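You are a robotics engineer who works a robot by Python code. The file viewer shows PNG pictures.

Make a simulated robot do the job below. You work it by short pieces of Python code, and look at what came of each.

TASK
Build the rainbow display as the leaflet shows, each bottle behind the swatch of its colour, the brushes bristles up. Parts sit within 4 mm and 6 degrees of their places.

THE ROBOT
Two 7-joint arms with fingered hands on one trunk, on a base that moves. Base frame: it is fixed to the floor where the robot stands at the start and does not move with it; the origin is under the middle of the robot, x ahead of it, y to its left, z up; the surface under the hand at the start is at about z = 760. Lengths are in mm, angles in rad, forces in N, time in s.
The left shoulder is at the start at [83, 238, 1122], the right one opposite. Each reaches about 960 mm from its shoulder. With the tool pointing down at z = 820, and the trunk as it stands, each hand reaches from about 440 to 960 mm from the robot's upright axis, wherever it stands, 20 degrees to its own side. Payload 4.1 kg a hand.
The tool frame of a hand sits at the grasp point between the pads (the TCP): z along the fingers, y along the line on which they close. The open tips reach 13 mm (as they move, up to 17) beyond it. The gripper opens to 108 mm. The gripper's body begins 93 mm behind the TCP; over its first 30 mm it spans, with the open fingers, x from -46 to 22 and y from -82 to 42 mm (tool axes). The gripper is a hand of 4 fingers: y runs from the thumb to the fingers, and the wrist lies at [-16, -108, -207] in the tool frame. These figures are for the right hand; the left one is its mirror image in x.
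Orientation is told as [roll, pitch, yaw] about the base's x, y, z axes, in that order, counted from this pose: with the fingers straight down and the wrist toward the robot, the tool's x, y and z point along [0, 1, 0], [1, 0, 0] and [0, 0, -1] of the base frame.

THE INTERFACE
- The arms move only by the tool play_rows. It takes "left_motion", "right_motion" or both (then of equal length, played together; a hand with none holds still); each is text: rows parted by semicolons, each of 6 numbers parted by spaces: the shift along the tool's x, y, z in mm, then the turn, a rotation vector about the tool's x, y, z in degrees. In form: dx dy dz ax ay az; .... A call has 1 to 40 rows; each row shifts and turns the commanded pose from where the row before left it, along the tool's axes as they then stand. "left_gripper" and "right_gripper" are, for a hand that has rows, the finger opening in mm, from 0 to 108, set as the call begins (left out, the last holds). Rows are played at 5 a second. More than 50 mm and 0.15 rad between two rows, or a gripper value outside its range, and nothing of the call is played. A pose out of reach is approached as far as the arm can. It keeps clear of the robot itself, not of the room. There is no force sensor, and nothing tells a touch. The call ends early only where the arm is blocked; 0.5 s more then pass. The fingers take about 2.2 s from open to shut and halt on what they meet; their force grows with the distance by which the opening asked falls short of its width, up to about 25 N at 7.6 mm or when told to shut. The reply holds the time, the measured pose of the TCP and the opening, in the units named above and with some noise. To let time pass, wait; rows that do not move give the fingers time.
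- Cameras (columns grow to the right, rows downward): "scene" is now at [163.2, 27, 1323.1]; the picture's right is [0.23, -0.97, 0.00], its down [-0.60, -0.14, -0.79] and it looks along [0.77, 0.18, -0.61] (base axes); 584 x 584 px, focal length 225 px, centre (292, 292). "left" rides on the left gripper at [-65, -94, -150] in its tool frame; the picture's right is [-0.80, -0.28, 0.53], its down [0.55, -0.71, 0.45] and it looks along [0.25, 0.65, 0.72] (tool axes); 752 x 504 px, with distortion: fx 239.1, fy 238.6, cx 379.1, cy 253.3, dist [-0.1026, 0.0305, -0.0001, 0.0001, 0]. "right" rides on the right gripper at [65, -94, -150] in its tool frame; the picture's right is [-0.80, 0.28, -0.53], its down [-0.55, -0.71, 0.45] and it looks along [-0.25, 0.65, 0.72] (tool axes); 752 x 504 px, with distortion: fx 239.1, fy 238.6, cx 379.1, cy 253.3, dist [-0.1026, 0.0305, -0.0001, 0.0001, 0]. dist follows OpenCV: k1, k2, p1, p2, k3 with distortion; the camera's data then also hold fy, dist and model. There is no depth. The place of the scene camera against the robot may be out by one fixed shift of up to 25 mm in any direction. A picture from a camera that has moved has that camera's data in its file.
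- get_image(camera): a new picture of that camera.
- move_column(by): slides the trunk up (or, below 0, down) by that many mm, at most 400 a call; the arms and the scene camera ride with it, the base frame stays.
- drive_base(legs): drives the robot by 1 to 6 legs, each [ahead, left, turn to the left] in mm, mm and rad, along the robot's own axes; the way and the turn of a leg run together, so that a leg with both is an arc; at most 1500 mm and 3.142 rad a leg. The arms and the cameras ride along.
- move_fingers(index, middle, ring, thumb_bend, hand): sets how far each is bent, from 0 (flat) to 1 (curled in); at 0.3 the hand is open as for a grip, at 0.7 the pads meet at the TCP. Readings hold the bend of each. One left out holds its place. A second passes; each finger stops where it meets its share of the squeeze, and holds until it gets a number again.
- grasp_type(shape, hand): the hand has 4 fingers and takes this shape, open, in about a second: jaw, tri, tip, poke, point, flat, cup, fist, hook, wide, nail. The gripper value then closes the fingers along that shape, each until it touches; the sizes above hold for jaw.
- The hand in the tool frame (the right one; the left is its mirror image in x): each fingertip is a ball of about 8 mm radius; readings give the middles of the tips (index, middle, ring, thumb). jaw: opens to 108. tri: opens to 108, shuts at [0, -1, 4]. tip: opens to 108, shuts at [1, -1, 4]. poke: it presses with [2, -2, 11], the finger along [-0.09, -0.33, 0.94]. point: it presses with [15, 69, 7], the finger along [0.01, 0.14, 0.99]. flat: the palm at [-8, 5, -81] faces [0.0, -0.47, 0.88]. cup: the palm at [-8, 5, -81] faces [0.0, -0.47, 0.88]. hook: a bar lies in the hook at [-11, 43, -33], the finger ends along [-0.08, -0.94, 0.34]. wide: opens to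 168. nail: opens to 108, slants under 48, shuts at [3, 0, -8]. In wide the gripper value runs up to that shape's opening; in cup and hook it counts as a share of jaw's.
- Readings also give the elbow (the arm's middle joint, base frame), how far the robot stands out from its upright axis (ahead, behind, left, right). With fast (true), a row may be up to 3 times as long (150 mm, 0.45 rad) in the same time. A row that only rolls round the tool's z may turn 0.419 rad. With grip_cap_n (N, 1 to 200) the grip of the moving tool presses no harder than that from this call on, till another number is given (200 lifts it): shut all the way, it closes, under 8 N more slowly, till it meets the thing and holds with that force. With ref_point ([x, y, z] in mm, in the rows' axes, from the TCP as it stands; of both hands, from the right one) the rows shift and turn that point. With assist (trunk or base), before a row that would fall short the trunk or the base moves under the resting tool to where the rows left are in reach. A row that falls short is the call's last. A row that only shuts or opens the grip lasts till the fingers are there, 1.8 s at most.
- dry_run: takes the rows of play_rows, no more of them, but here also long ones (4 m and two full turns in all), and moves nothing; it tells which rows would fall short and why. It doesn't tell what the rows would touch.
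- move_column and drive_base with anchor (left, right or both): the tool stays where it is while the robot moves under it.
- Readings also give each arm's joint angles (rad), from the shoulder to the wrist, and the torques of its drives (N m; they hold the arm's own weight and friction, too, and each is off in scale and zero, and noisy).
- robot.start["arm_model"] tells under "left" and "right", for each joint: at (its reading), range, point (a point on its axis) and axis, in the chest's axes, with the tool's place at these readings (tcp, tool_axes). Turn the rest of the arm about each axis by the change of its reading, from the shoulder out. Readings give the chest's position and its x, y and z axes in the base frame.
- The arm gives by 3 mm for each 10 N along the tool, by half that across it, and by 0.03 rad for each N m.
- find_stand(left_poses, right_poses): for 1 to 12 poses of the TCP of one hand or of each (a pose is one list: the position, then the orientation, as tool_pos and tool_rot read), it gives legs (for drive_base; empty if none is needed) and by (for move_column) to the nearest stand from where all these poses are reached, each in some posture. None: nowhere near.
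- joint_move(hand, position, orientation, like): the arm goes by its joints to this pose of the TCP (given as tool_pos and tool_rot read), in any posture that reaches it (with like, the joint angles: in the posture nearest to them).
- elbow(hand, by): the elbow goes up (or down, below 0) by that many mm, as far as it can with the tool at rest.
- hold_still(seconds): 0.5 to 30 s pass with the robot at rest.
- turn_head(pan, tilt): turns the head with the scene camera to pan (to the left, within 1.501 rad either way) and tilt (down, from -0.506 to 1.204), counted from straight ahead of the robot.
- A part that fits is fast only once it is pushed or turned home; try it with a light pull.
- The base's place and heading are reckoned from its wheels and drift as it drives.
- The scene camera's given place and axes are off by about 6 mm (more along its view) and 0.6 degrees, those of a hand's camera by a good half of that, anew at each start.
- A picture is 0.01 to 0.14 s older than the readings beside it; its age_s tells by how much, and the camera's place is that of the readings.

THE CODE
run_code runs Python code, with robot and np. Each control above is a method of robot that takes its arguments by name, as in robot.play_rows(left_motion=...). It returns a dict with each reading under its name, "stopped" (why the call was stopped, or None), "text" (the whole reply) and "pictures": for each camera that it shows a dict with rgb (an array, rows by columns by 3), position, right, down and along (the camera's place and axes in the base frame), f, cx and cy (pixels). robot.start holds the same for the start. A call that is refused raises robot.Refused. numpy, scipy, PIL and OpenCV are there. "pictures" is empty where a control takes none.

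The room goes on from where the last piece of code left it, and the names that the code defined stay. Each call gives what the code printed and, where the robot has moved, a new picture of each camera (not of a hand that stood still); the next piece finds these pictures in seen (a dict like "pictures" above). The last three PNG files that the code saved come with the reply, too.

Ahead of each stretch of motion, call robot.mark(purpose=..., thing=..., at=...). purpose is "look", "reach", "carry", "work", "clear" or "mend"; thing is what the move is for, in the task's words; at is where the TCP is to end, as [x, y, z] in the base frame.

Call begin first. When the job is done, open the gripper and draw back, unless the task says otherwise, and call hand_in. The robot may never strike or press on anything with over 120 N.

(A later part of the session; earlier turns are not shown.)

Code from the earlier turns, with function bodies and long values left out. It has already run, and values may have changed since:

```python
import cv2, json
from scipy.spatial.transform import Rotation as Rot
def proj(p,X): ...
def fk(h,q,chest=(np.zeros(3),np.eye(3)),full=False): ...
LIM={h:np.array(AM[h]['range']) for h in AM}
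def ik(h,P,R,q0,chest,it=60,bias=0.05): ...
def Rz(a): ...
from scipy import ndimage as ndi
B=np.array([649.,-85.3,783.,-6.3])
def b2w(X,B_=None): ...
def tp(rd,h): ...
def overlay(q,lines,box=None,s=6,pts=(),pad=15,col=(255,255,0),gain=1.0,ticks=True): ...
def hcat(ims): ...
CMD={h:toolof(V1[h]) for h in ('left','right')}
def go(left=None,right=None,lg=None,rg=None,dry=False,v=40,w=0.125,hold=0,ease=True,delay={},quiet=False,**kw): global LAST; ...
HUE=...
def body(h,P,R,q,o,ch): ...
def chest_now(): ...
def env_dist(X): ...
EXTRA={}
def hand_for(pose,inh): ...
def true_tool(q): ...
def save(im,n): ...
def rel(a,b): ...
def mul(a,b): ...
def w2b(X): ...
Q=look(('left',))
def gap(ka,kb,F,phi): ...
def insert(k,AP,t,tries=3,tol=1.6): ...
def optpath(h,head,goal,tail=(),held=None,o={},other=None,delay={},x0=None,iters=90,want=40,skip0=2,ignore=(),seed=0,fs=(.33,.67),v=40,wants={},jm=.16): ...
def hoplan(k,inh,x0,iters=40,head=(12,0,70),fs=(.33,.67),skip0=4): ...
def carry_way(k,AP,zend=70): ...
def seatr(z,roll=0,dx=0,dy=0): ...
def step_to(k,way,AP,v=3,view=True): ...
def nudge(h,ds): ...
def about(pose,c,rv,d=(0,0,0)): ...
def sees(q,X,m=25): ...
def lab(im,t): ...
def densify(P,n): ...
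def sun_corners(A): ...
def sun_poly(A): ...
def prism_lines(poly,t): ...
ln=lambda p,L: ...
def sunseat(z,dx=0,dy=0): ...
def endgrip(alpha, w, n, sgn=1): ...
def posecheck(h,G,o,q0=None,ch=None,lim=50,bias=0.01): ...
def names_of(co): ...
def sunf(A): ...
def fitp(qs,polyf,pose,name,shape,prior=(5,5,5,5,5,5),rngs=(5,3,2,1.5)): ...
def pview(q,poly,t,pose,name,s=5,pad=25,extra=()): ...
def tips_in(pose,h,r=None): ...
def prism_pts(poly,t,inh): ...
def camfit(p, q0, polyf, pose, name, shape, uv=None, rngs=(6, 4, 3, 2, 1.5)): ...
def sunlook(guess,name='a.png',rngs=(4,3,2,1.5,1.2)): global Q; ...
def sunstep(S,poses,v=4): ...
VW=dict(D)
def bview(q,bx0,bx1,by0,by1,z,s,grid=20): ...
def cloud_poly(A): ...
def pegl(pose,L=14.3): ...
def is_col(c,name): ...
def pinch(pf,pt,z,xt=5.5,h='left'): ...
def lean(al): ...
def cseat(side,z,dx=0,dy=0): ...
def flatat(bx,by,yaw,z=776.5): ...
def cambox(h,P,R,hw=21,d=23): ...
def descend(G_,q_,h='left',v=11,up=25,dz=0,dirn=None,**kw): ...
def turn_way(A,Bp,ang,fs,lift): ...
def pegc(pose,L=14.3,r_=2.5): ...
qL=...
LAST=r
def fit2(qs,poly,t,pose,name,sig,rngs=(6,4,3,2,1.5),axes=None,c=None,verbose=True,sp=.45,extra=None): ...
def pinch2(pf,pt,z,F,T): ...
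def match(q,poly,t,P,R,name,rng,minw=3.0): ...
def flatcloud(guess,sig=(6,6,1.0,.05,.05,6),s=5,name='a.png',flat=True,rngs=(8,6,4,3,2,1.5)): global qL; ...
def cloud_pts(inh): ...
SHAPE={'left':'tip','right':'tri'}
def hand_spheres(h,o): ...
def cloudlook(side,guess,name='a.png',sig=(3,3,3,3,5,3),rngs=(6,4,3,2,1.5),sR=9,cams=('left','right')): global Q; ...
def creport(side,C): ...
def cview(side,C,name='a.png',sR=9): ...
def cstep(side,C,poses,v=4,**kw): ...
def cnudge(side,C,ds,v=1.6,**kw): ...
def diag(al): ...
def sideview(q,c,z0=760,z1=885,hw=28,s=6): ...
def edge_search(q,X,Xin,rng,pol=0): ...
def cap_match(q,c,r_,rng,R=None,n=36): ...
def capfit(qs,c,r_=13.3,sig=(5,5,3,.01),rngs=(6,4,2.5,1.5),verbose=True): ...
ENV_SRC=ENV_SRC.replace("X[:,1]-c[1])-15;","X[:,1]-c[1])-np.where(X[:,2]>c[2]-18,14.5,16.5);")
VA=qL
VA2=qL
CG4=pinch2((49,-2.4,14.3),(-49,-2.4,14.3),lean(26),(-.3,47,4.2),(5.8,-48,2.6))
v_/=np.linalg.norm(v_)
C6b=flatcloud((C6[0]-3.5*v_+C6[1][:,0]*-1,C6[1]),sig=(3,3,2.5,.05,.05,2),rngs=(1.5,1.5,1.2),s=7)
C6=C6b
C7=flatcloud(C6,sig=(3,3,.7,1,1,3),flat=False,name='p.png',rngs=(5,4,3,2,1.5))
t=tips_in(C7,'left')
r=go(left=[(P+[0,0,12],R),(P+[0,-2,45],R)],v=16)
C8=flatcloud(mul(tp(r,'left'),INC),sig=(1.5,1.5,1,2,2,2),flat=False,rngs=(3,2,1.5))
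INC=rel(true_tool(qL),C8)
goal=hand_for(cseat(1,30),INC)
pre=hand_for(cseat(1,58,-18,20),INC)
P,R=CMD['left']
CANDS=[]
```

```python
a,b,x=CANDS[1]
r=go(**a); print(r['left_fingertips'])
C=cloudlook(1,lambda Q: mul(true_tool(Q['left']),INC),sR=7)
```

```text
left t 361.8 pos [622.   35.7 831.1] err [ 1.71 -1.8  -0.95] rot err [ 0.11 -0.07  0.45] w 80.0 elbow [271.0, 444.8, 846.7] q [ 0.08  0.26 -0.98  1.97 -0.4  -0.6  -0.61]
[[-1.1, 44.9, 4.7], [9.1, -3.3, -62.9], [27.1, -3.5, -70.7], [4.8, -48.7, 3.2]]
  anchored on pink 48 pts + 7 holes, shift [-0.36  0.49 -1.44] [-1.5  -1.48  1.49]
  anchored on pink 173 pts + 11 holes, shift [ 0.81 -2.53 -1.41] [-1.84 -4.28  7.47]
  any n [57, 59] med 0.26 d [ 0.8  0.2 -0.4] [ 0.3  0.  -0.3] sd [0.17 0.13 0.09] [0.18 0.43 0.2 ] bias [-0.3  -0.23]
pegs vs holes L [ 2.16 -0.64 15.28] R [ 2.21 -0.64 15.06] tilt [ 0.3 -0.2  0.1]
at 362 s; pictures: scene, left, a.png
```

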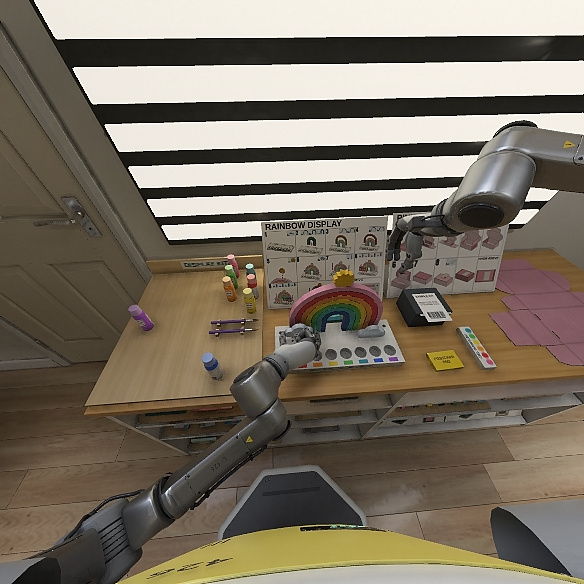

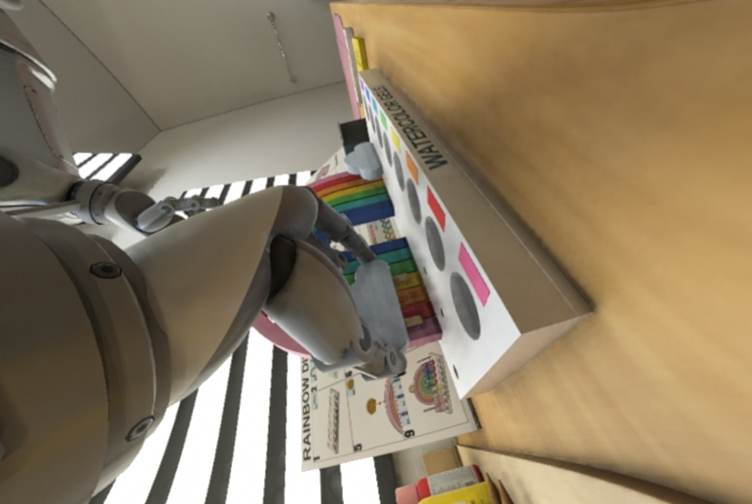

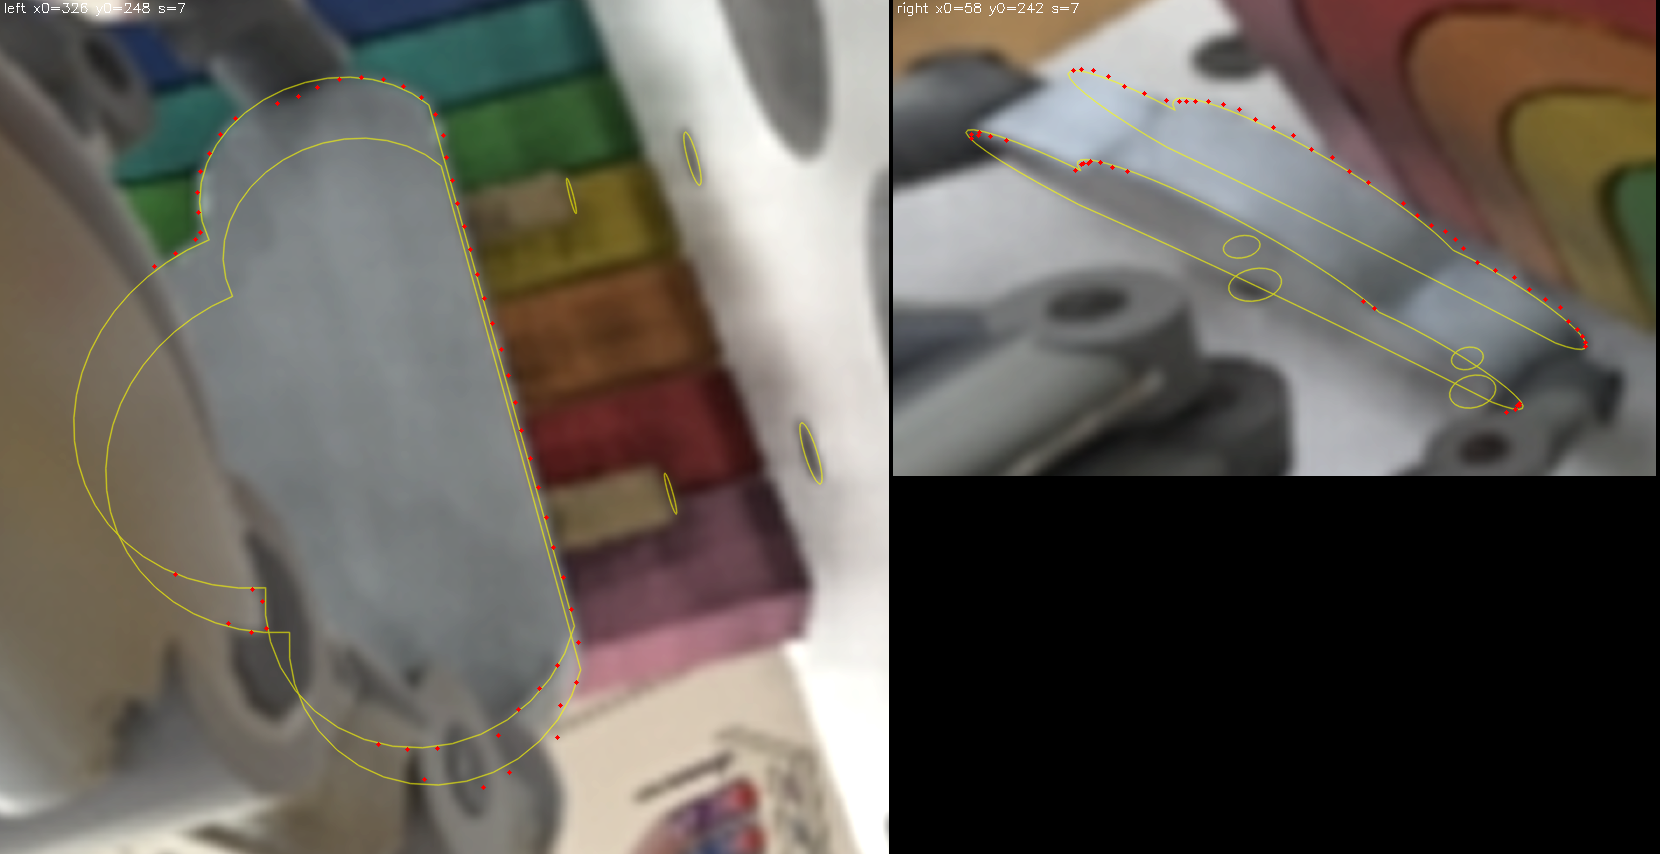

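```python
robot.mark(purpose="work",thing="cloud",at=mul(cseat(1,0),CG4)[0].tolist())
C=cstep(1,C,[cseat(1,22,.3),cseat(1,15.8,.3)],sR=7)
```

```text
left t 363.3 pos [618.6  36.  817.9] err [ 0.02 -2.5  -0.81] rot err [ 0.41 -0.14  0.39] w 80.0 elbow [259.2, 443.1, 842.2] q [ 0.05  0.25 -0.97  1.94 -0.43 -0.56 -0.61]
[7.4, -3.53, 2.23, 9.39, -1.03, 1.06, 0.04] [[-1.1, 44.9, 4.7], [9.1, -3.3, -62.9], [27.1, -3.5, -70.7], [4.8, -48.7, 3.2]]
  anchored on pink 46 pts + 4 holes, shift [-0.   -1.03  0.43] [2.99 2.85 0.75]
  anchored on pink 178 pts + 10 holes, shift [ 1.48 -2.52 -1.28] [-2.53 -2.95  5.83]
  any n [51, 52] med 0.25 d [ 0.2 -0.2  0.1] [ 0.  -0.4 -0.6] sd [0.15 0.12 0.09] [0.18 0.47 0.19] bias [-0.24  0.04]
pegs vs holes L [ 0.28 -1.65  1.73] R [-0.18 -1.65  1.37] tilt [ 0.5 -0.3 -0.7]
at 363 s; pictures: scene, left, a.png
```

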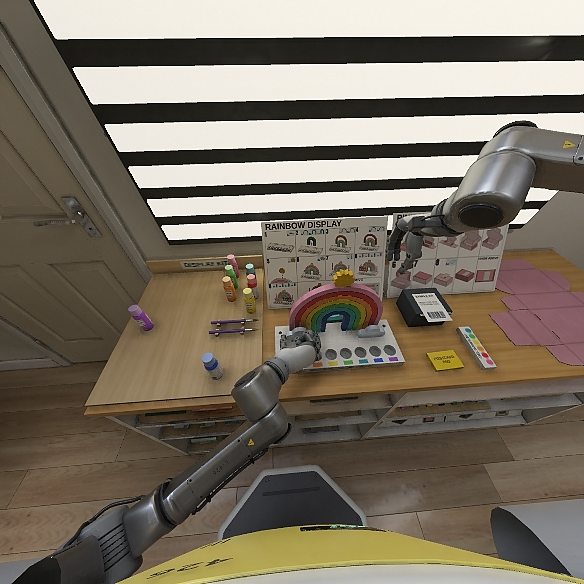

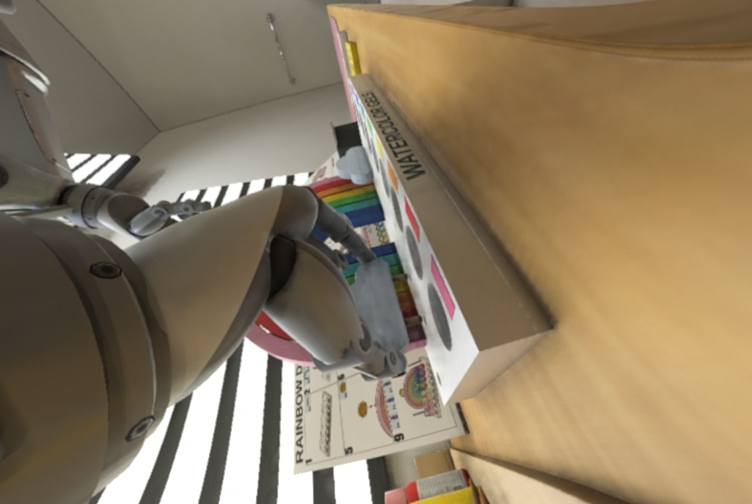

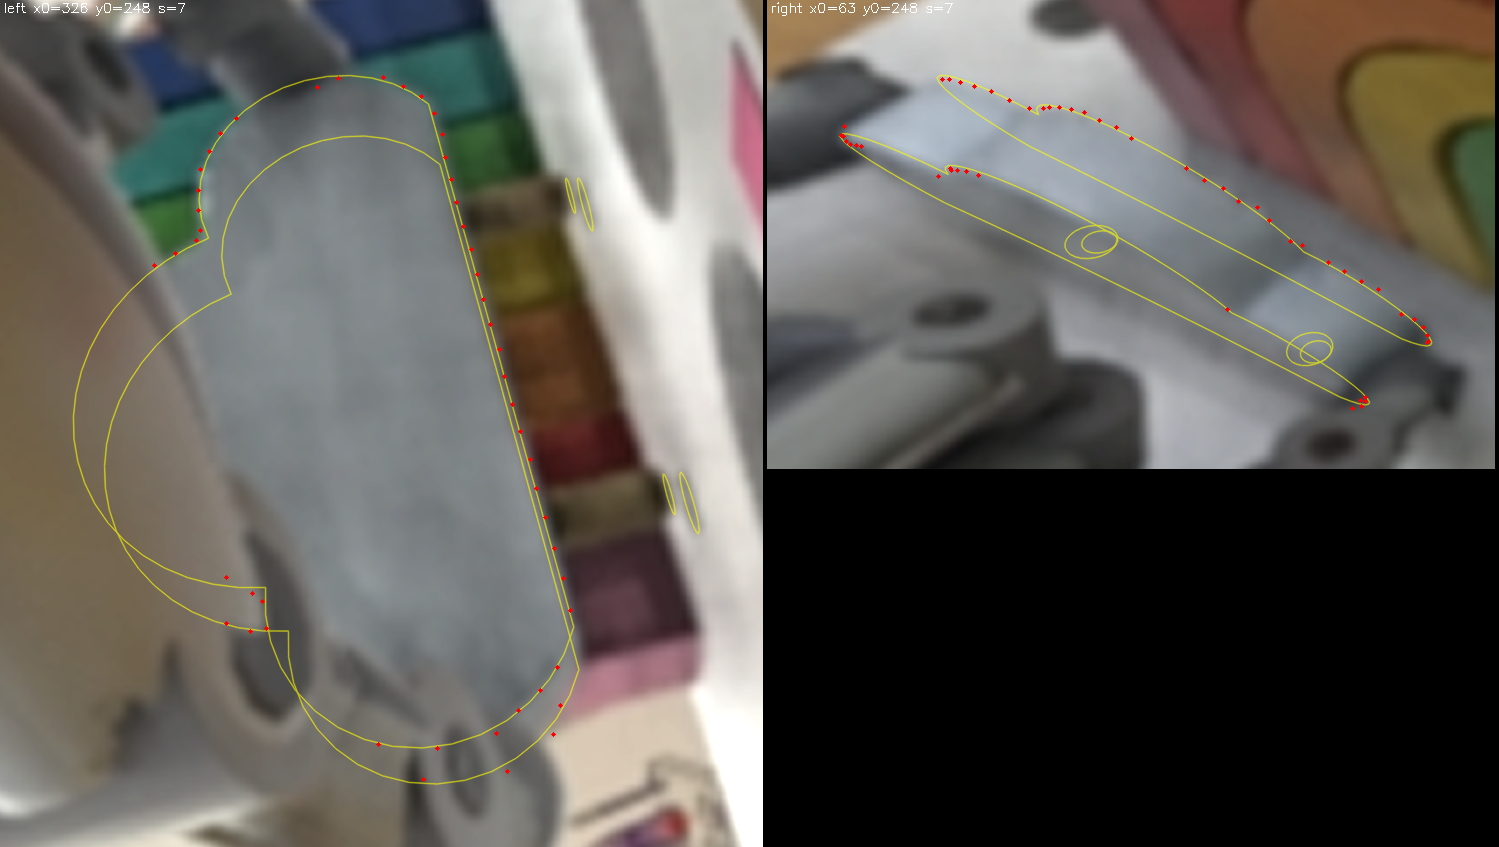

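```python
C=cnudge(1,C,[(0,1.3,-.2),(0,1.5,-1.5),(0,1.5,-4.6)],v=1.8,sR=7)
```

```text
left t 364.7 pos [619.1  37.6 814.3] err [ 0.34 -2.39  0.19] rot err [ 0.41 -0.14  0.39] w 80.0 elbow [259.8, 444.7, 843.9] q [ 0.04  0.25 -0.97  1.93 -0.43 -0.55 -0.6 ]
[6.95, -3.24, 2.72, 8.82, -1.12, 0.96, 0.0] [[-1.1, 44.9, 4.7], [9.1, -3.3, -62.9], [27.1, -3.5, -70.7], [4.8, -48.7, 3.2]]
  anchored on pink 38 pts + 2 holes, shift [ 1.32 -0.79  0.51] [1.08 1.49 3.12]
  anchored on pink 180 pts + 10 holes, shift [ 1.44 -2.3  -1.14] [-2.57 -2.41  5.41]
  any n [59, 54] med 0.27 d [ 0.1 -0.  -0.2] [ 0.   0.6 -0. ] sd [0.14 0.11 0.09] [0.18 0.44 0.19] bias [-0.32 -0.05]
pegs vs holes L [ 0.06  0.25 -2.79] R [-0.39  0.25 -3.2 ] tilt [ 0.6  0.1 -0.6]
at 365 s; pictures: scene, left, a.png
```

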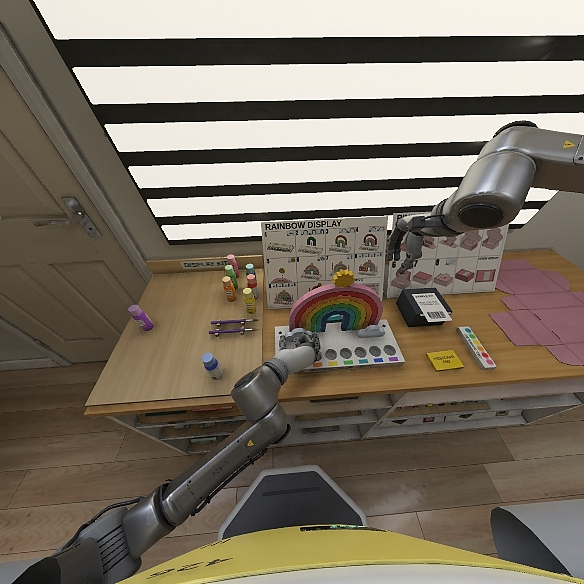

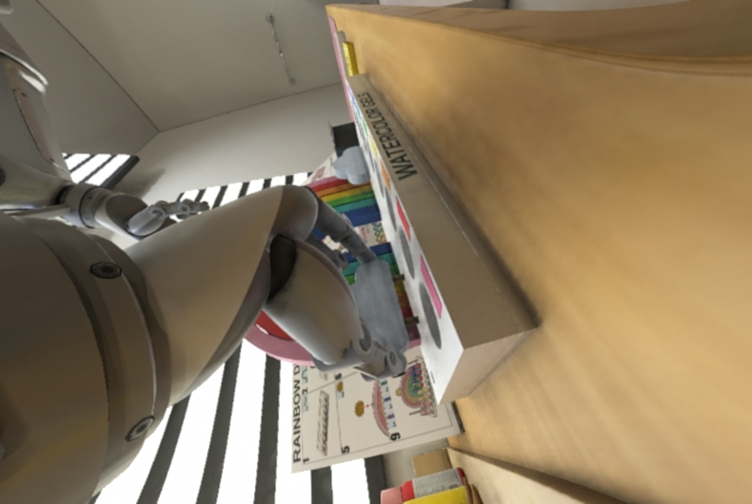

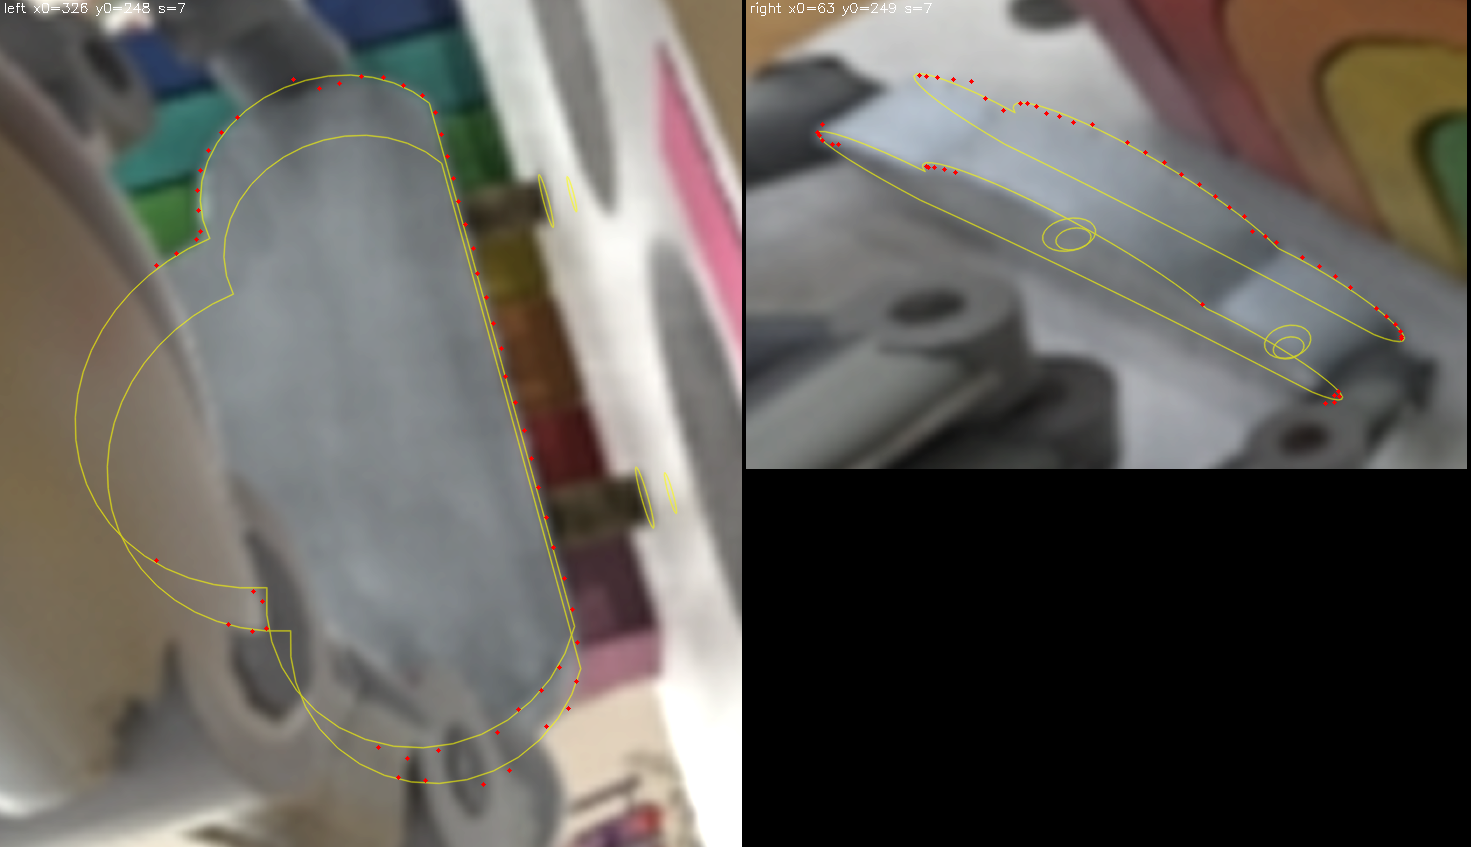

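```python
print(w2b(Q['left']['position']))
r=go(left=nudge('left',[(0,0,-11.6)]),v=3); print(r['left_joint torques'])
C=cloudlook(1,cseat(1,0),sig=(1,1,2,1,2,1),rngs=(4,3,2,1.5),sR=7)
if w2b(C[0])[2]<2.5:
    robot.mark(purpose="clear",thing="cloud",at=(CMD['left'][0]+[0,0,60]).tolist())
    r=go(left=[],lg=96); print(r['left_fingertips'])
    C=cloudlook(1,C,sig=(1,1,1,1,3,1),rngs=(3,2,1.5),sR=7)
```

```text
[-202.57  204.64   19.05]
left t 366.4 pos [618.3  37.5 801.9] err [-0.46 -2.49 -0.61] rot err [ 0.   -0.16  0.45] w 79.7 elbow [252.6, 441.4, 842.4] q [ 0.03  0.24 -0.96  1.89 -0.44 -0.5  -0.6 ]
[6.09, -1.98, 1.99, 8.23, -0.35, 0.52, 0.29]
  anchored on pink 26 pts + 0 holes, shift [ 0.6  -1.2   0.29] [ 1.16 -0.29  0.01]
  anchored on pink 179 pts + 11 holes, shift [ 1.53 -2.71 -1.21] [-2.49 -3.48  5.94]
  any n [55, 48] med 0.26 d [-0.7 -0.4  0.9] [-1.4  1.1  0.6] sd [0.19 0.13 0.09] [0.2  0.47 0.21] bias [0.14 0.01]
pegs vs holes L [ -1.44  -1.1  -13.62] R [ -0.98  -1.09 -12.61] tilt [-1.4  1.1  0.6]
left t 367.9 pos [619.7  36.7 802.5] err [ 0.94 -3.29 -0.01] rot err [0.08 0.01 0.38] w 98.3 elbow [252.6, 441.4, 842.4] q [ 0.03  0.24 -0.96  1.89 -0.44 -0.5  -0.6 ]
[[0.7, 55.4, 4.6], [8.7, -3.6, -52.7], [27.3, -8.3, -60.6], [6.7, -55.4, 3.9]]
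  anchored on pink 28 pts + 0 holes, shift [ 1.26 -1.04  1.07] [-0.09 -1.24 -0.37]
  anchored on pink 178 pts + 11 holes, shift [ 1.44 -2.62 -1.2 ] [-2.49 -3.06  5.99]
  any n [58, 55] med 0.20 d [ 0.5  0.1 -0.1] [1.3 0.4 0. ] sd [0.21 0.12 0.09] [0.18 0.5  0.23] bias [ 0.04 -0.02]
pegs vs holes L [ -1.17  -0.38 -13.31] R [ -0.69  -0.38 -13.22] tilt [-0.1  1.5  0.7]
at 368 s; pictures: scene, left, a.png
```

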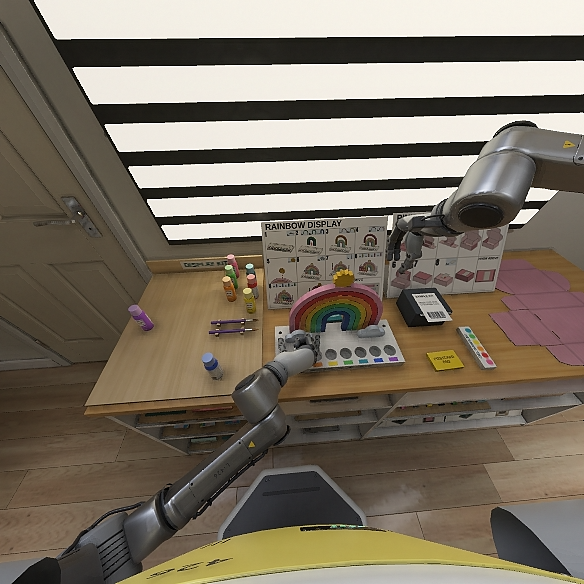

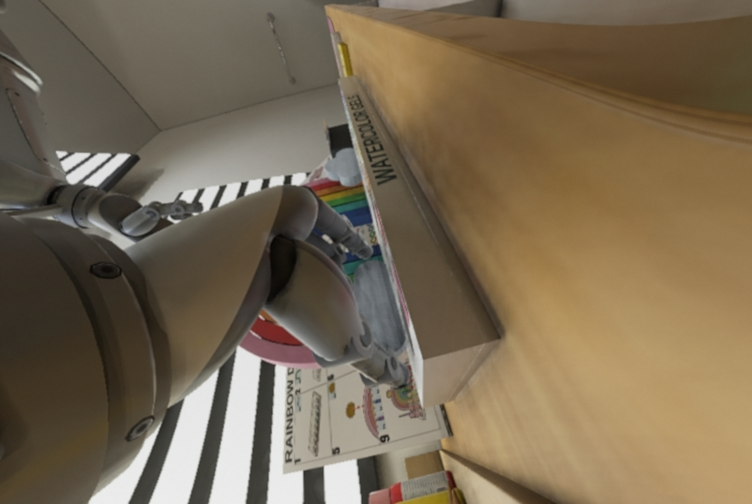

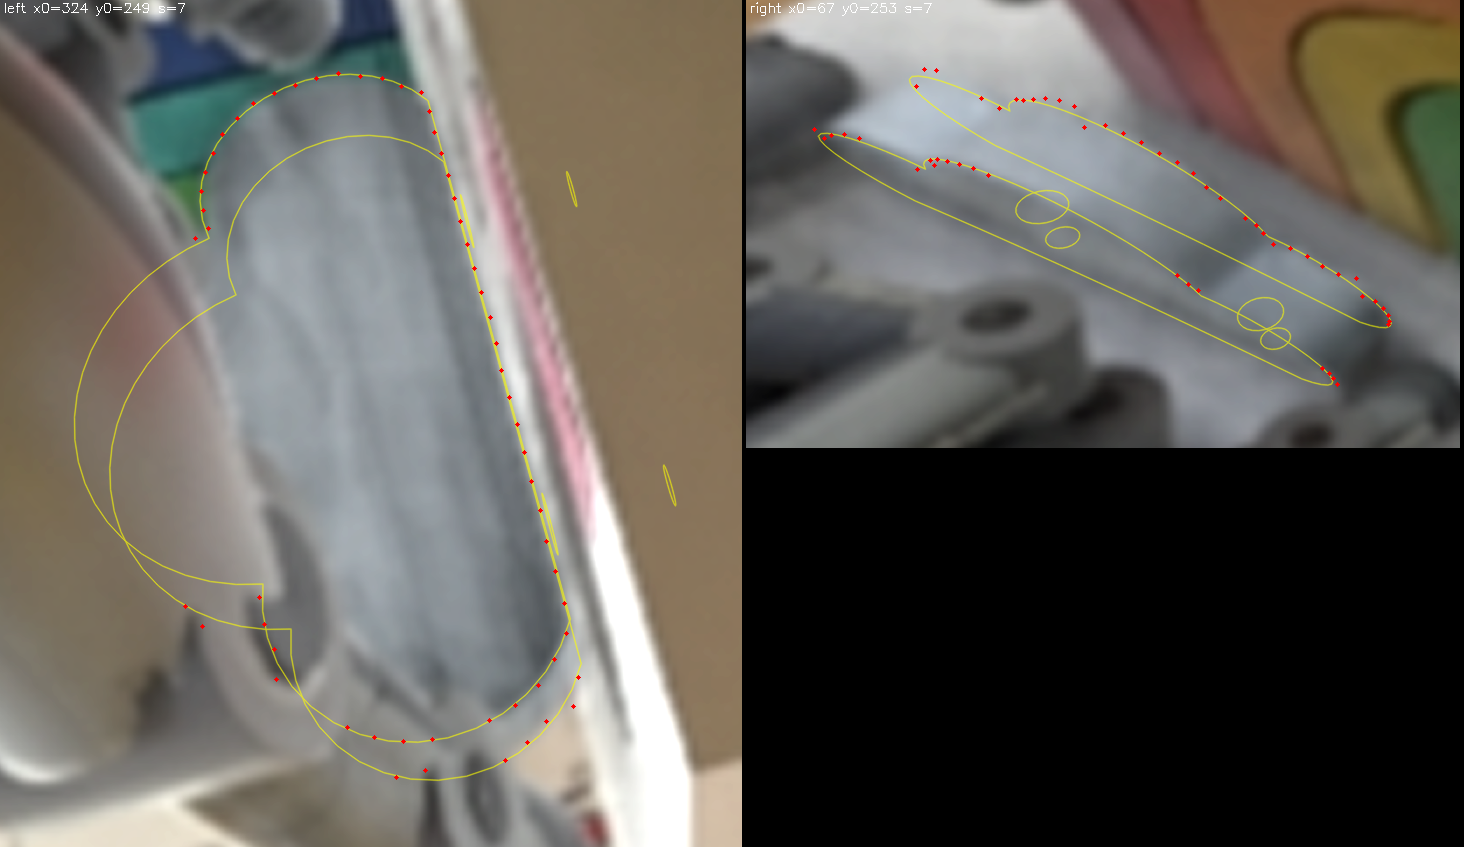

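```python
EXTRA['cloudL']=((-39,70,0),(-25,154,48)); VW.update(VA=VA,VA2=VA2)
HUE['brush']=(275,28,.25)
def cyl_match(q,P,a,prof,name,rng,ss):
    # silhouette points of a body of revolution; prof(s) -> radius
    X=P+ss[:,None]*a; v=X-q['position']; e=np.cross(v,a); dist=np.linalg.norm(e,axis=1); e/=dist[:,None]; back=np.cross(a,e); back*=-np.sign((back*v).sum(1))[:,None]
    rr=prof(ss); k_=(rr/dist)[:,None]; D_=np.vstack([sg*e*np.sqrt(1-k_**2)+back*k_ for sg in (1,-1)]); S=np.r_[ss,ss]; Rr=np.r_[rr,rr]
    Xs=P+S[:,None]*a+D_*Rr[:,None]; uv=proj(q,Xs); tg=proj(q,Xs+.5*a)-uv; tg/=np.linalg.norm(tg,axis=1)[:,None]; nn=np.c_[tg[:,1],-tg[:,0]]
    wi=((proj(q,P+S[:,None]*a)-uv)*nn).sum(1); nn*=np.sign(wi)[:,None]
    ok,m=edge_find(q,uv,nn,tg,name,rng); ok&=((Xs-q['position'])@q['along'])/np.linalg.norm(Xs-q['position'],axis=1)>.4
    return S[ok],D_[ok],m[ok],nn[ok]
def edge_find(q,uv,nn,tg,name,rng,inn=7):
    im=q['rgb'].astype(np.float32); H,W=im.shape[:2]; ts=np.arange(-rng-3,rng+3.01,.25); S_=(uv[:,None]+nn[:,None]*ts[None,:,None]).astype(np.float32)
    pr=sum(cv2.remap(im,S_[...,0]+(tg[:,0]*o)[:,None].astype(np.float32),S_[...,1]+(tg[:,1]*o)[:,None].astype(np.float32),cv2.INTER_CUBIC) for o in (-.7,0,.7))/3
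    g=np.linalg.norm(ndi.gaussian_filter1d(pr,2,axis=1,order=1),axis=2)*4; col=is_col(pr,name)
    ok=np.roll(col,-inn,1)&~np.roll(col,inn+1,1)&(np.abs(ts)<=rng)&(g>np.roll(g,1,1))&(g>=np.roll(g,-1,1))&(g>4); sc=g*ok*np.exp(-(ts/rng)**2*.4); j=np.clip(sc.argmax(1),1,len(ts)-2); ii=np.arange(len(j))
    a_,b_,c_=g[ii,j-1],g[ii,j],g[ii,j+1]; off=ts[j]+.25*np.clip(.5*(a_-c_)/(a_-2*b_+c_-1e-9),-1,1)
    return (sc.max(1)>0)&(uv.min(1)>5)&(uv[:,0]<W-5)&(uv[:,1]<H-5),uv+nn*off[:,None]
def end_match(q,P,a,r_,sgn,name,rng,n=24):
    # outer rim of an end face (sgn -1: the end that faces -a)
    e1=np.cross(a,[.3,.5,.8]); e1/=np.linalg.norm(e1); e2=np.cross(a,e1); th=np.linspace(0,2*np.pi,n,endpoint=False); D_=np.cos(th)[:,None]*e1+np.sin(th)[:,None]*e2
    X=P+r_*D_; v=q['position']-X; v/=np.linalg.norm(v,axis=1)[:,None]; f1=(D_*v).sum(1); f2=sgn*v@a; s=(f1*f2<0)&(np.abs(f1)>.45*np.sqrt(np.maximum(1-f2**2,1e-6)))
    uv=proj(q,X); tg=proj(q,X+.3*np.cross(a,D_))-uv; tg/=np.linalg.norm(tg,axis=1)[:,None]+1e-9; nn=np.c_[tg[:,1],-tg[:,0]]; nn*=np.sign(((proj(q,P-sgn*a*r_*2)-uv)*nn).sum(1))[:,None]
    ok,m=edge_find(q,uv,nn,tg,name,rng); ok&=s
    return D_[ok],m[ok],nn[ok]
def cylfit(qs,P,a,prof,name,ss,sig=(3,3,3,3,.01),rngs=(6,4,3,2,1.5),ends=((0,-1),),sc=0,verbose=True):
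    # sig: across, along, tilt (deg), -, radius ; the tilt is about the point sc on the axis
    P=np.array(P,float); a=np.array(a,float)/np.linalg.norm(a); e1=np.cross(a,[.3,.5,.8]); e1/=np.linalg.norm(e1); e2=np.cross(a,e1); n=len(qs)
    sg=np.r_[sig[0],sig[0],sig[1],np.radians([sig[2]]*2),sig[4],[.25]*n]; x=np.zeros(6+n)
    def un(x):
        dR=Rot.from_rotvec(x[3]*e1+x[4]*e2).as_matrix(); a2=dR@a; return P+sc*a+x[0]*e1+x[1]*e2+x[2]*a-sc*a2,a2
    for rng in rngs:
        p_,a_=un(x); pf=lambda s: prof(s)+x[5]; M=[]
        for q in qs:
            S,D_,m,nn=cyl_match(q,p_,a_,pf,name,rng,ss)
            for s0,sn in ends:
                D2,m2,n2=end_match(q,p_+s0*a_,a_,float(pf(np.array([s0]))[0]),sn,name,rng); S=np.r_[S,np.full(len(m2),s0)]; D_=np.vstack([D_,D2]); m=np.vstack([m,m2]); nn=np.vstack([nn,n2])
            M.append((S,D_,m,nn))
        def res(x):
            p,a2=un(x); return np.concatenate([((proj(q,p+S[:,None]*a2+D_*(prof(S)+x[5])[:,None])-m)*nn).sum(1)+x[6+i] if len(S) else np.zeros(0) for i,(q,(S,D_,m,nn)) in enumerate(zip(qs,M))])
        for it in range(4):
            r0=res(x); J=np.array([(res(x+np.eye(6+n)[i]*1e-4)-r0)/1e-4 for i in range(6+n)]).T; w=1/(1+(r0/max(.35,rng/4))**2)/.45**2
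            H=J.T@(J*w[:,None])+np.diag(1/sg**2); x=x-np.linalg.solve(H,J.T@(w*r0)+x/sg**2)
    sd=np.sqrt(np.diag(np.linalg.inv(H))); cylfit.M=M
    if verbose: print(' ',name,'n',[len(m[0]) for m in M],'med %.2f'%(np.median(np.abs(r0)) if len(r0) else -1),'d',x[:3].round(1),np.degrees(x[3:5]).round(1),'dr %.2f'%x[5],'sd',sd[:3].round(2),np.degrees(sd[3:5]).round(2))
    return un(x)
def cyl_lines(q,P,a,prof,s0,s1,rings=()):
    ss=np.linspace(s0,s1,30); X=P+ss[:,None]*a; e=np.cross(X-q['position'],a); e/=np.linalg.norm(e,axis=1)[:,None]; L=[X+sg*e*prof(ss)[:,None] for sg in (1,-1)]
    e1=np.cross(a,[.3,.5,.8]); e1/=np.linalg.norm(e1); e2=np.cross(a,e1); th=np.linspace(0,2*np.pi,30)
    return L+[P+s*a+prof(np.array([s]))[0]*(np.cos(th)[:,None]*e1+np.sin(th)[:,None]*e2) for s in rings]
bprof=lambda s: 5.0+0*s
BR={}
qs=[VW[n] for n in ('VA','VA2','VC','VS','H10r','V1l')]
for nm,bx in (('far',61.3),('near',23.3)):
    BR[nm]=cylfit(qs,b2w([bx,397.5,-6]),Rz(B[3])@[0,-1,0],bprof,'brush',np.arange(3,112,3.),sig=(3,3,2,0,1)); print(nm,w2b(BR[nm][0]),Rz(B[3]).T@BR[nm][1])
save(hcat([overlay(q_,sum([cyl_lines(q_,*BR[k],bprof,0,160,(0,116,140)) for k in BR],[]),s=4,pad=10,gain=1.3) for q_ in (VA2,VA)]),'a.png')
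Rb=Rz(B[3]); save(hcat([bview(q_,-14,14,154,182,789.2,18,5) for q_ in (VA,VA2,VW['H10r'])]),'p.png')
```

```text
brush n [79, 79, 59, 40, 79, 70] med 0.29 d [-1.3  2.   0.7] [0.9 0.9] dr -0.29 sd [0.27 0.25 0.11] [0.25 0.26]
far [ 61.99 396.76  -8.3 ] [-0.01 -1.    0.02]
  brush n [77, 82, 48, 49, 78, 79] med 0.24 d [-1.7  2.7  0.8] [1.7 1. ] dr 0.09 sd [0.18 0.27 0.09] [0.25 0.17]
near [ 24.19 396.7   -9.11] [-0.01 -1.    0.03]
at 368 s; pictures: a.png, p.png
```

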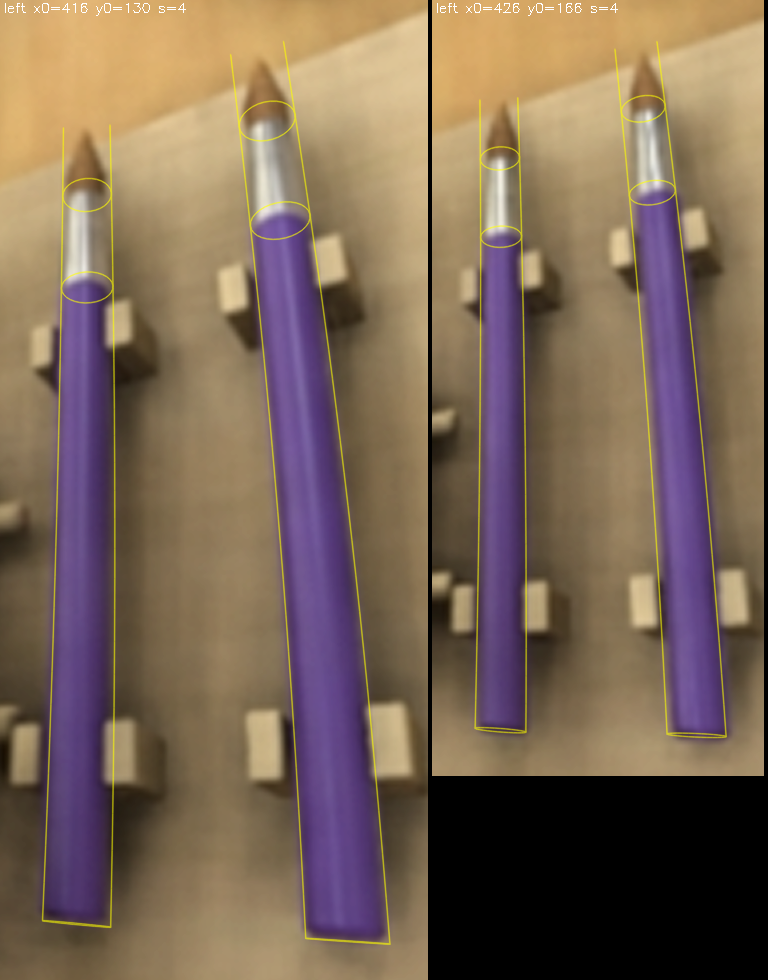

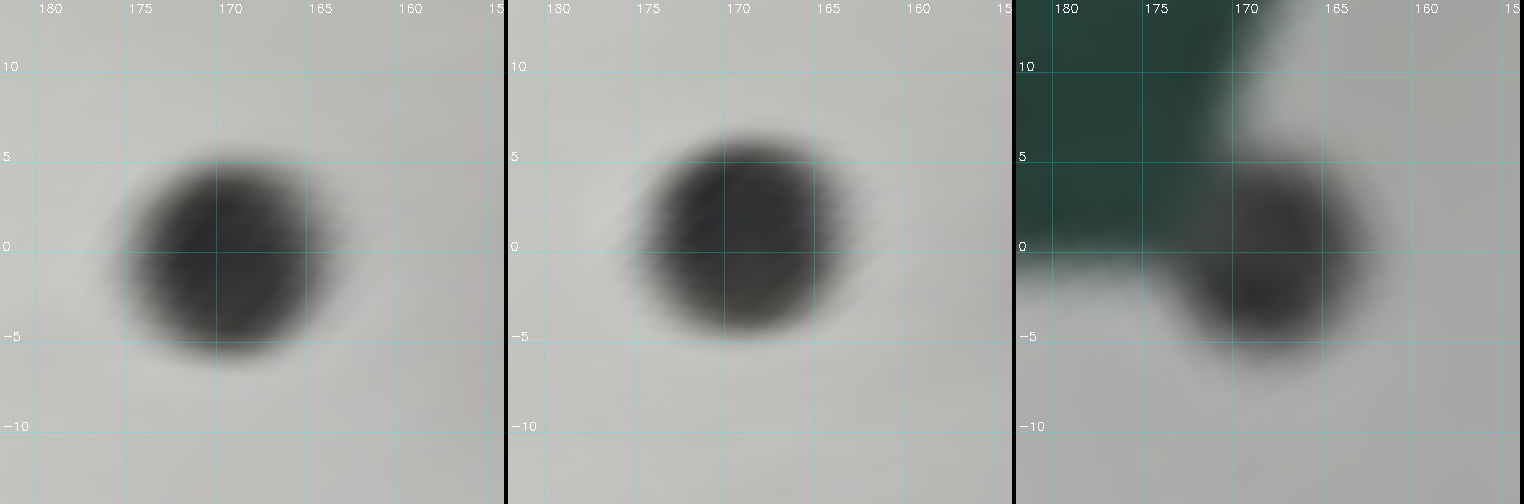

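```python
Rb=Rz(B[3])
def bframe(P,a,ref):   # brush frame: z along the brush from the butt, x toward ref
    x=np.array(ref,float)-a*(a@np.array(ref,float)); x/=np.linalg.norm(x); return np.array(P,float),np.array([x,np.cross(a,x),a]).T
def bgrip(s,al,sy):
    # hand in the brush frame (x = the way the hand points when square, z = axis)
    a=np.radians(al); z=np.array([np.cos(a),0,-np.sin(a)]); y=np.array([0,sy,0.]); return np.array([0,0,s])-3.6*z,np.array([np.cross(y,z),y,z]).T
BF={k:bframe(b2w([bx,397,-7.3]),Rb@[0,-1,0],[0,0,-1]) for k,bx in (('far',61.5),('near',23.6))}
def bseat(side,z,phi,dx=0,dy=0): return bframe(b2w([dx,side*168+dy,z]),np.array([0,0,1.]),Rb@[np.cos(np.radians(phi)),np.sin(np.radians(phi)),0])
BGr=bgrip(80,12,1)
print((Rb.T@mul(BF['far'],BGr)[1]).round(2))
SHAPE['left']='tri'; EXTRA.pop('brushes')
EXTRA['brushN']=((18.5,238,-20),(28.7,397,-2)); EXTRA['pad']=((-165,-330,-20),(-70,-225,-8)); EXTRA['palette']=((-165,-400,-20),(20,-345,-5))
q0=np.array([.3,.7,-.7,2,0.3,-1.2,1.])
print('L pick'); q=posecheck('left',mul(BF['far'],BGr),22,q0,bias=.005)
for phi in (-25,-40,-55):
    print('L seat',phi); posecheck('left',mul(bseat(1,-18,phi),BGr),12,q,bias=.005)
print('R pick'); qr=posecheck('right',mul(BF['near'],BGr),22,bias=.005)
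for phi in (10,20,30):
    print('R seat',phi); posecheck('right',mul(bseat(-1,-18,phi),BGr),12,np.array([.5,.5,-1.3,1.9,.5,1,-.3]),bias=.005)
print(LAST['right_joint angles'],LIM['right'].T)
qR_=Q['right']; save(bview(qR_,-200,160,-480,-130,770,3,40),'a.png')
```

```text
[[ 0.    1.   -0.  ]
 [ 0.98 -0.    0.21]
 [ 0.21  0.   -0.98]]
L pick
  q [ 0.54  0.51 -0.93  1.83  0.08 -1.53  1.  ] ep 0.0 elbow [451. 495. 937.] {'blue': (32, 29), 'yellow': (9, 3), 'table': (4, 0), 'brushN': (3, 16)}
L seat -25
  q [-0.1  -0.06 -0.73  1.63 -1.45 -0.92  2.85] ep 0.0 elbow [194. 337. 839.] {'table': (28, 27), 'base': (36, 11), 'rainbow': (11, 15), 'cloudL': (7, 16)}
L seat -40
  q [-0.3  -0.25 -0.44  1.72 -1.34 -0.29  2.48] ep 0.0 elbow [130. 276. 859.] {'table': (31, 27), 'base': (40, 11), 'rainbow': (13, 15), 'cloudL': (8, 16)}
L seat -55
  q [-0.21 -0.07 -0.52  1.86 -0.49 -0.33  1.79] ep 0.0 elbow [160. 339. 842.] {'blue': (22, 26), 'table': (49, 27), 'base': (43, 11), 'rainbow': (16, 15), 'cloudL': (12, 16), 'brushN': (44, 12)}
R pick
  q [ 1.14  0.24 -1.33  1.44 -2.64  1.23 -1.51] ep 0.0 elbow [ 528. -129. 1071.] {'yellow': (36, 12), 'table': (4, 5), 'rainbow': (30, 31), 'sun': (4, 31), 'brushN': (6, 5)}
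R seat 10
  q [-0.02  1.22 -0.75  1.93  0.46  0.36 -1.07] ep 0.0 elbow [ 139. -450. 1064.] {'table': (28, 24), 'base': (46, 0), 'blackbox': (23, 17), 'rainbow': (7, 6), 'cloudR': (0, 1), 'pad': (16, 24), 'palette': (37, 24)}
R seat 20
  q [ 0.17  1.3  -0.98  1.79  0.34  0.61 -0.92] ep 0.0 elbow [ 179. -464. 1097.] {'table': (28, 24), 'base': (46, 0), 'blackbox': (12, 18), 'rainbow': (10, 5), 'cloudR': (0, 1), 'pad': (16, 24), 'palette': (20, 24)}
R seat 30
  q [ 0.32  1.31 -1.13  1.64  0.19  0.83 -0.79] ep 0.0 elbow [ 211. -465. 1108.] {'table': (28, 24), 'base': (46, 0), 'blackbox': (-1, 18), 'rainbow': (11, 5), 'cloudR': (2, 1), 'pad': (18, 24), 'palette': (13, 24)}
[1.279, 1.501, -1.147, 2.098, -1.936, 1.138, -2.119] [[-1.15 -0.4  -2.57  0.03 -2.86 -2.01 -3.  ]
 [ 2.97  2.57  2.57  2.51  2.86  2.01  3.  ]]
at 368 s; pictures: a.png
```

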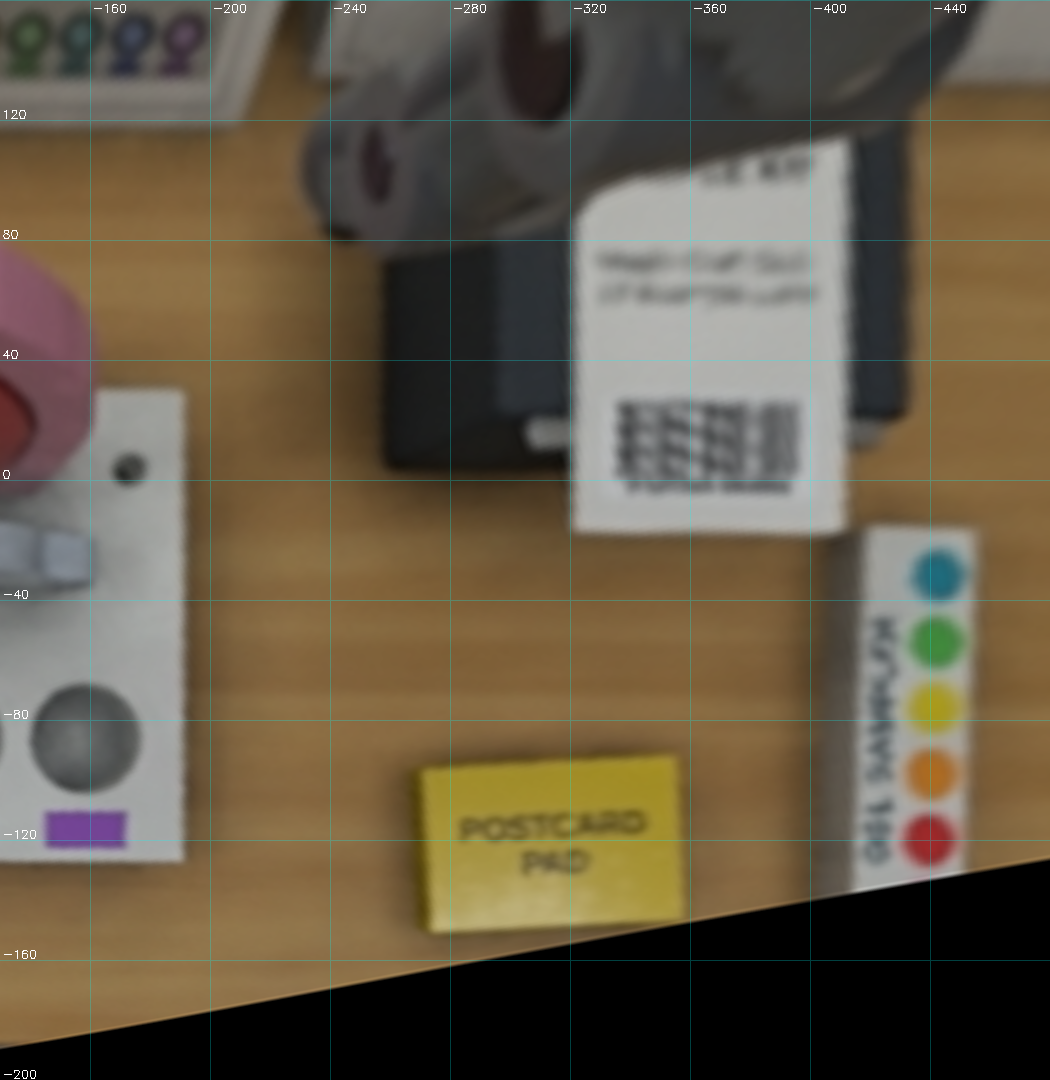

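```python
ENV_SRC=ENV_SRC.replace("box(Y,(-20,-430,-20),(140,-240,85))","box(Y,(-32,-378,-20),(140,-254,60))"); exec(ENV_SRC)
for nm,s_ in (('L',1),('R',-1)):
    EXTRA['cloud'+nm]=((-39,s_*112-42,0),(-25,s_*112+42,29)); EXTRA['cloudtop'+nm]=((-39,s_*112-22,0),(-25,s_*112+22,48))
EXTRA['pad']=((-152,-358,-20),(-90,-266,-8)); EXTRA['palette']=((-165,-445,-20),(-15,-398,8))
def family(h,G_,q,o,steps=14,dq=.18):
    ch=chest_now(); q,_,_=ik(h,*G_,q,ch,200,0.); out=[]
    for sg in (1,-1):
        qq=q.copy(); prev=None
        for i in range(steps):
            p,r_,pts,ax=fk(h,qq,ch,True); J=np.vstack([np.cross(ax,p-pts).T/300,ax.T]); nv=np.linalg.svd(J)[2][-1]
            nv=nv*sg*(1 if nv[2]>0 else -1) if prev is None else nv*np.sign(nv@prev); prev=nv
            qq,ep,er=ik(h,*G_,qq+dq*nv,ch,50,0.)
            if ep>1: break
            out.append((sg*(i+1),qq.copy()))
    for i,qq in sorted(out,key=lambda t:t[0])[::2]:
        X,r_=body(h,*G_,qq,o,ch); print('  ',i,qq.round(2),'elbow',X[32].round(),{k:round((d-r_)[26:].min()) for k,d in env_dist(X).items() if (d-r_)[26:].min()<35})
for phi in (-35,-50):
    print(phi); family('left',mul(bseat(1,-18,phi),BGr),np.array([-0.2,-0.07,-0.52,1.8,-0.6,-0.35,1.9]),12)
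```

```text
-35
-50
   -14 [ 0.18  0.45 -1.03  1.79 -1.05 -0.85  2.98] elbow [316. 505. 872.] {'table': 17}
   -12 [ 0.18  0.45 -1.03  1.79 -1.05 -0.85  2.98] elbow [316. 505. 872.] {'table': 17}
   -10 [ 0.18  0.45 -1.03  1.79 -1.05 -0.85  2.98] elbow [316. 505. 872.] {'table': 17}
   -8 [ 0.07  0.35 -0.89  1.78 -1.08 -0.72  2.86] elbow [274. 479. 855.] {'table': 19}
   -6 [-0.06  0.2  -0.73  1.78 -1.08 -0.55  2.68] elbow [222. 433. 840.] {'table': 22}
   -4 [-0.15  0.05 -0.61  1.78 -1.02 -0.41  2.45] elbow [182. 382. 837.] {'table': 27}
   -2 [-0.21 -0.07 -0.53  1.79 -0.88 -0.32  2.17] elbow [157. 338. 842.] {}
   1 [-0.27 -0.21 -0.47  1.84 -0.59 -0.29  1.75] elbow [138. 291. 853.] {}
   3 [-0.3  -0.28 -0.44  1.87 -0.38 -0.3   1.47] elbow [131. 264. 862.] {}
   5 [-0.32 -0.36 -0.4   1.91 -0.18 -0.33  1.19] elbow [126. 239. 872.] {}
at 368 s; pictures: none, as the robot has not moved
```

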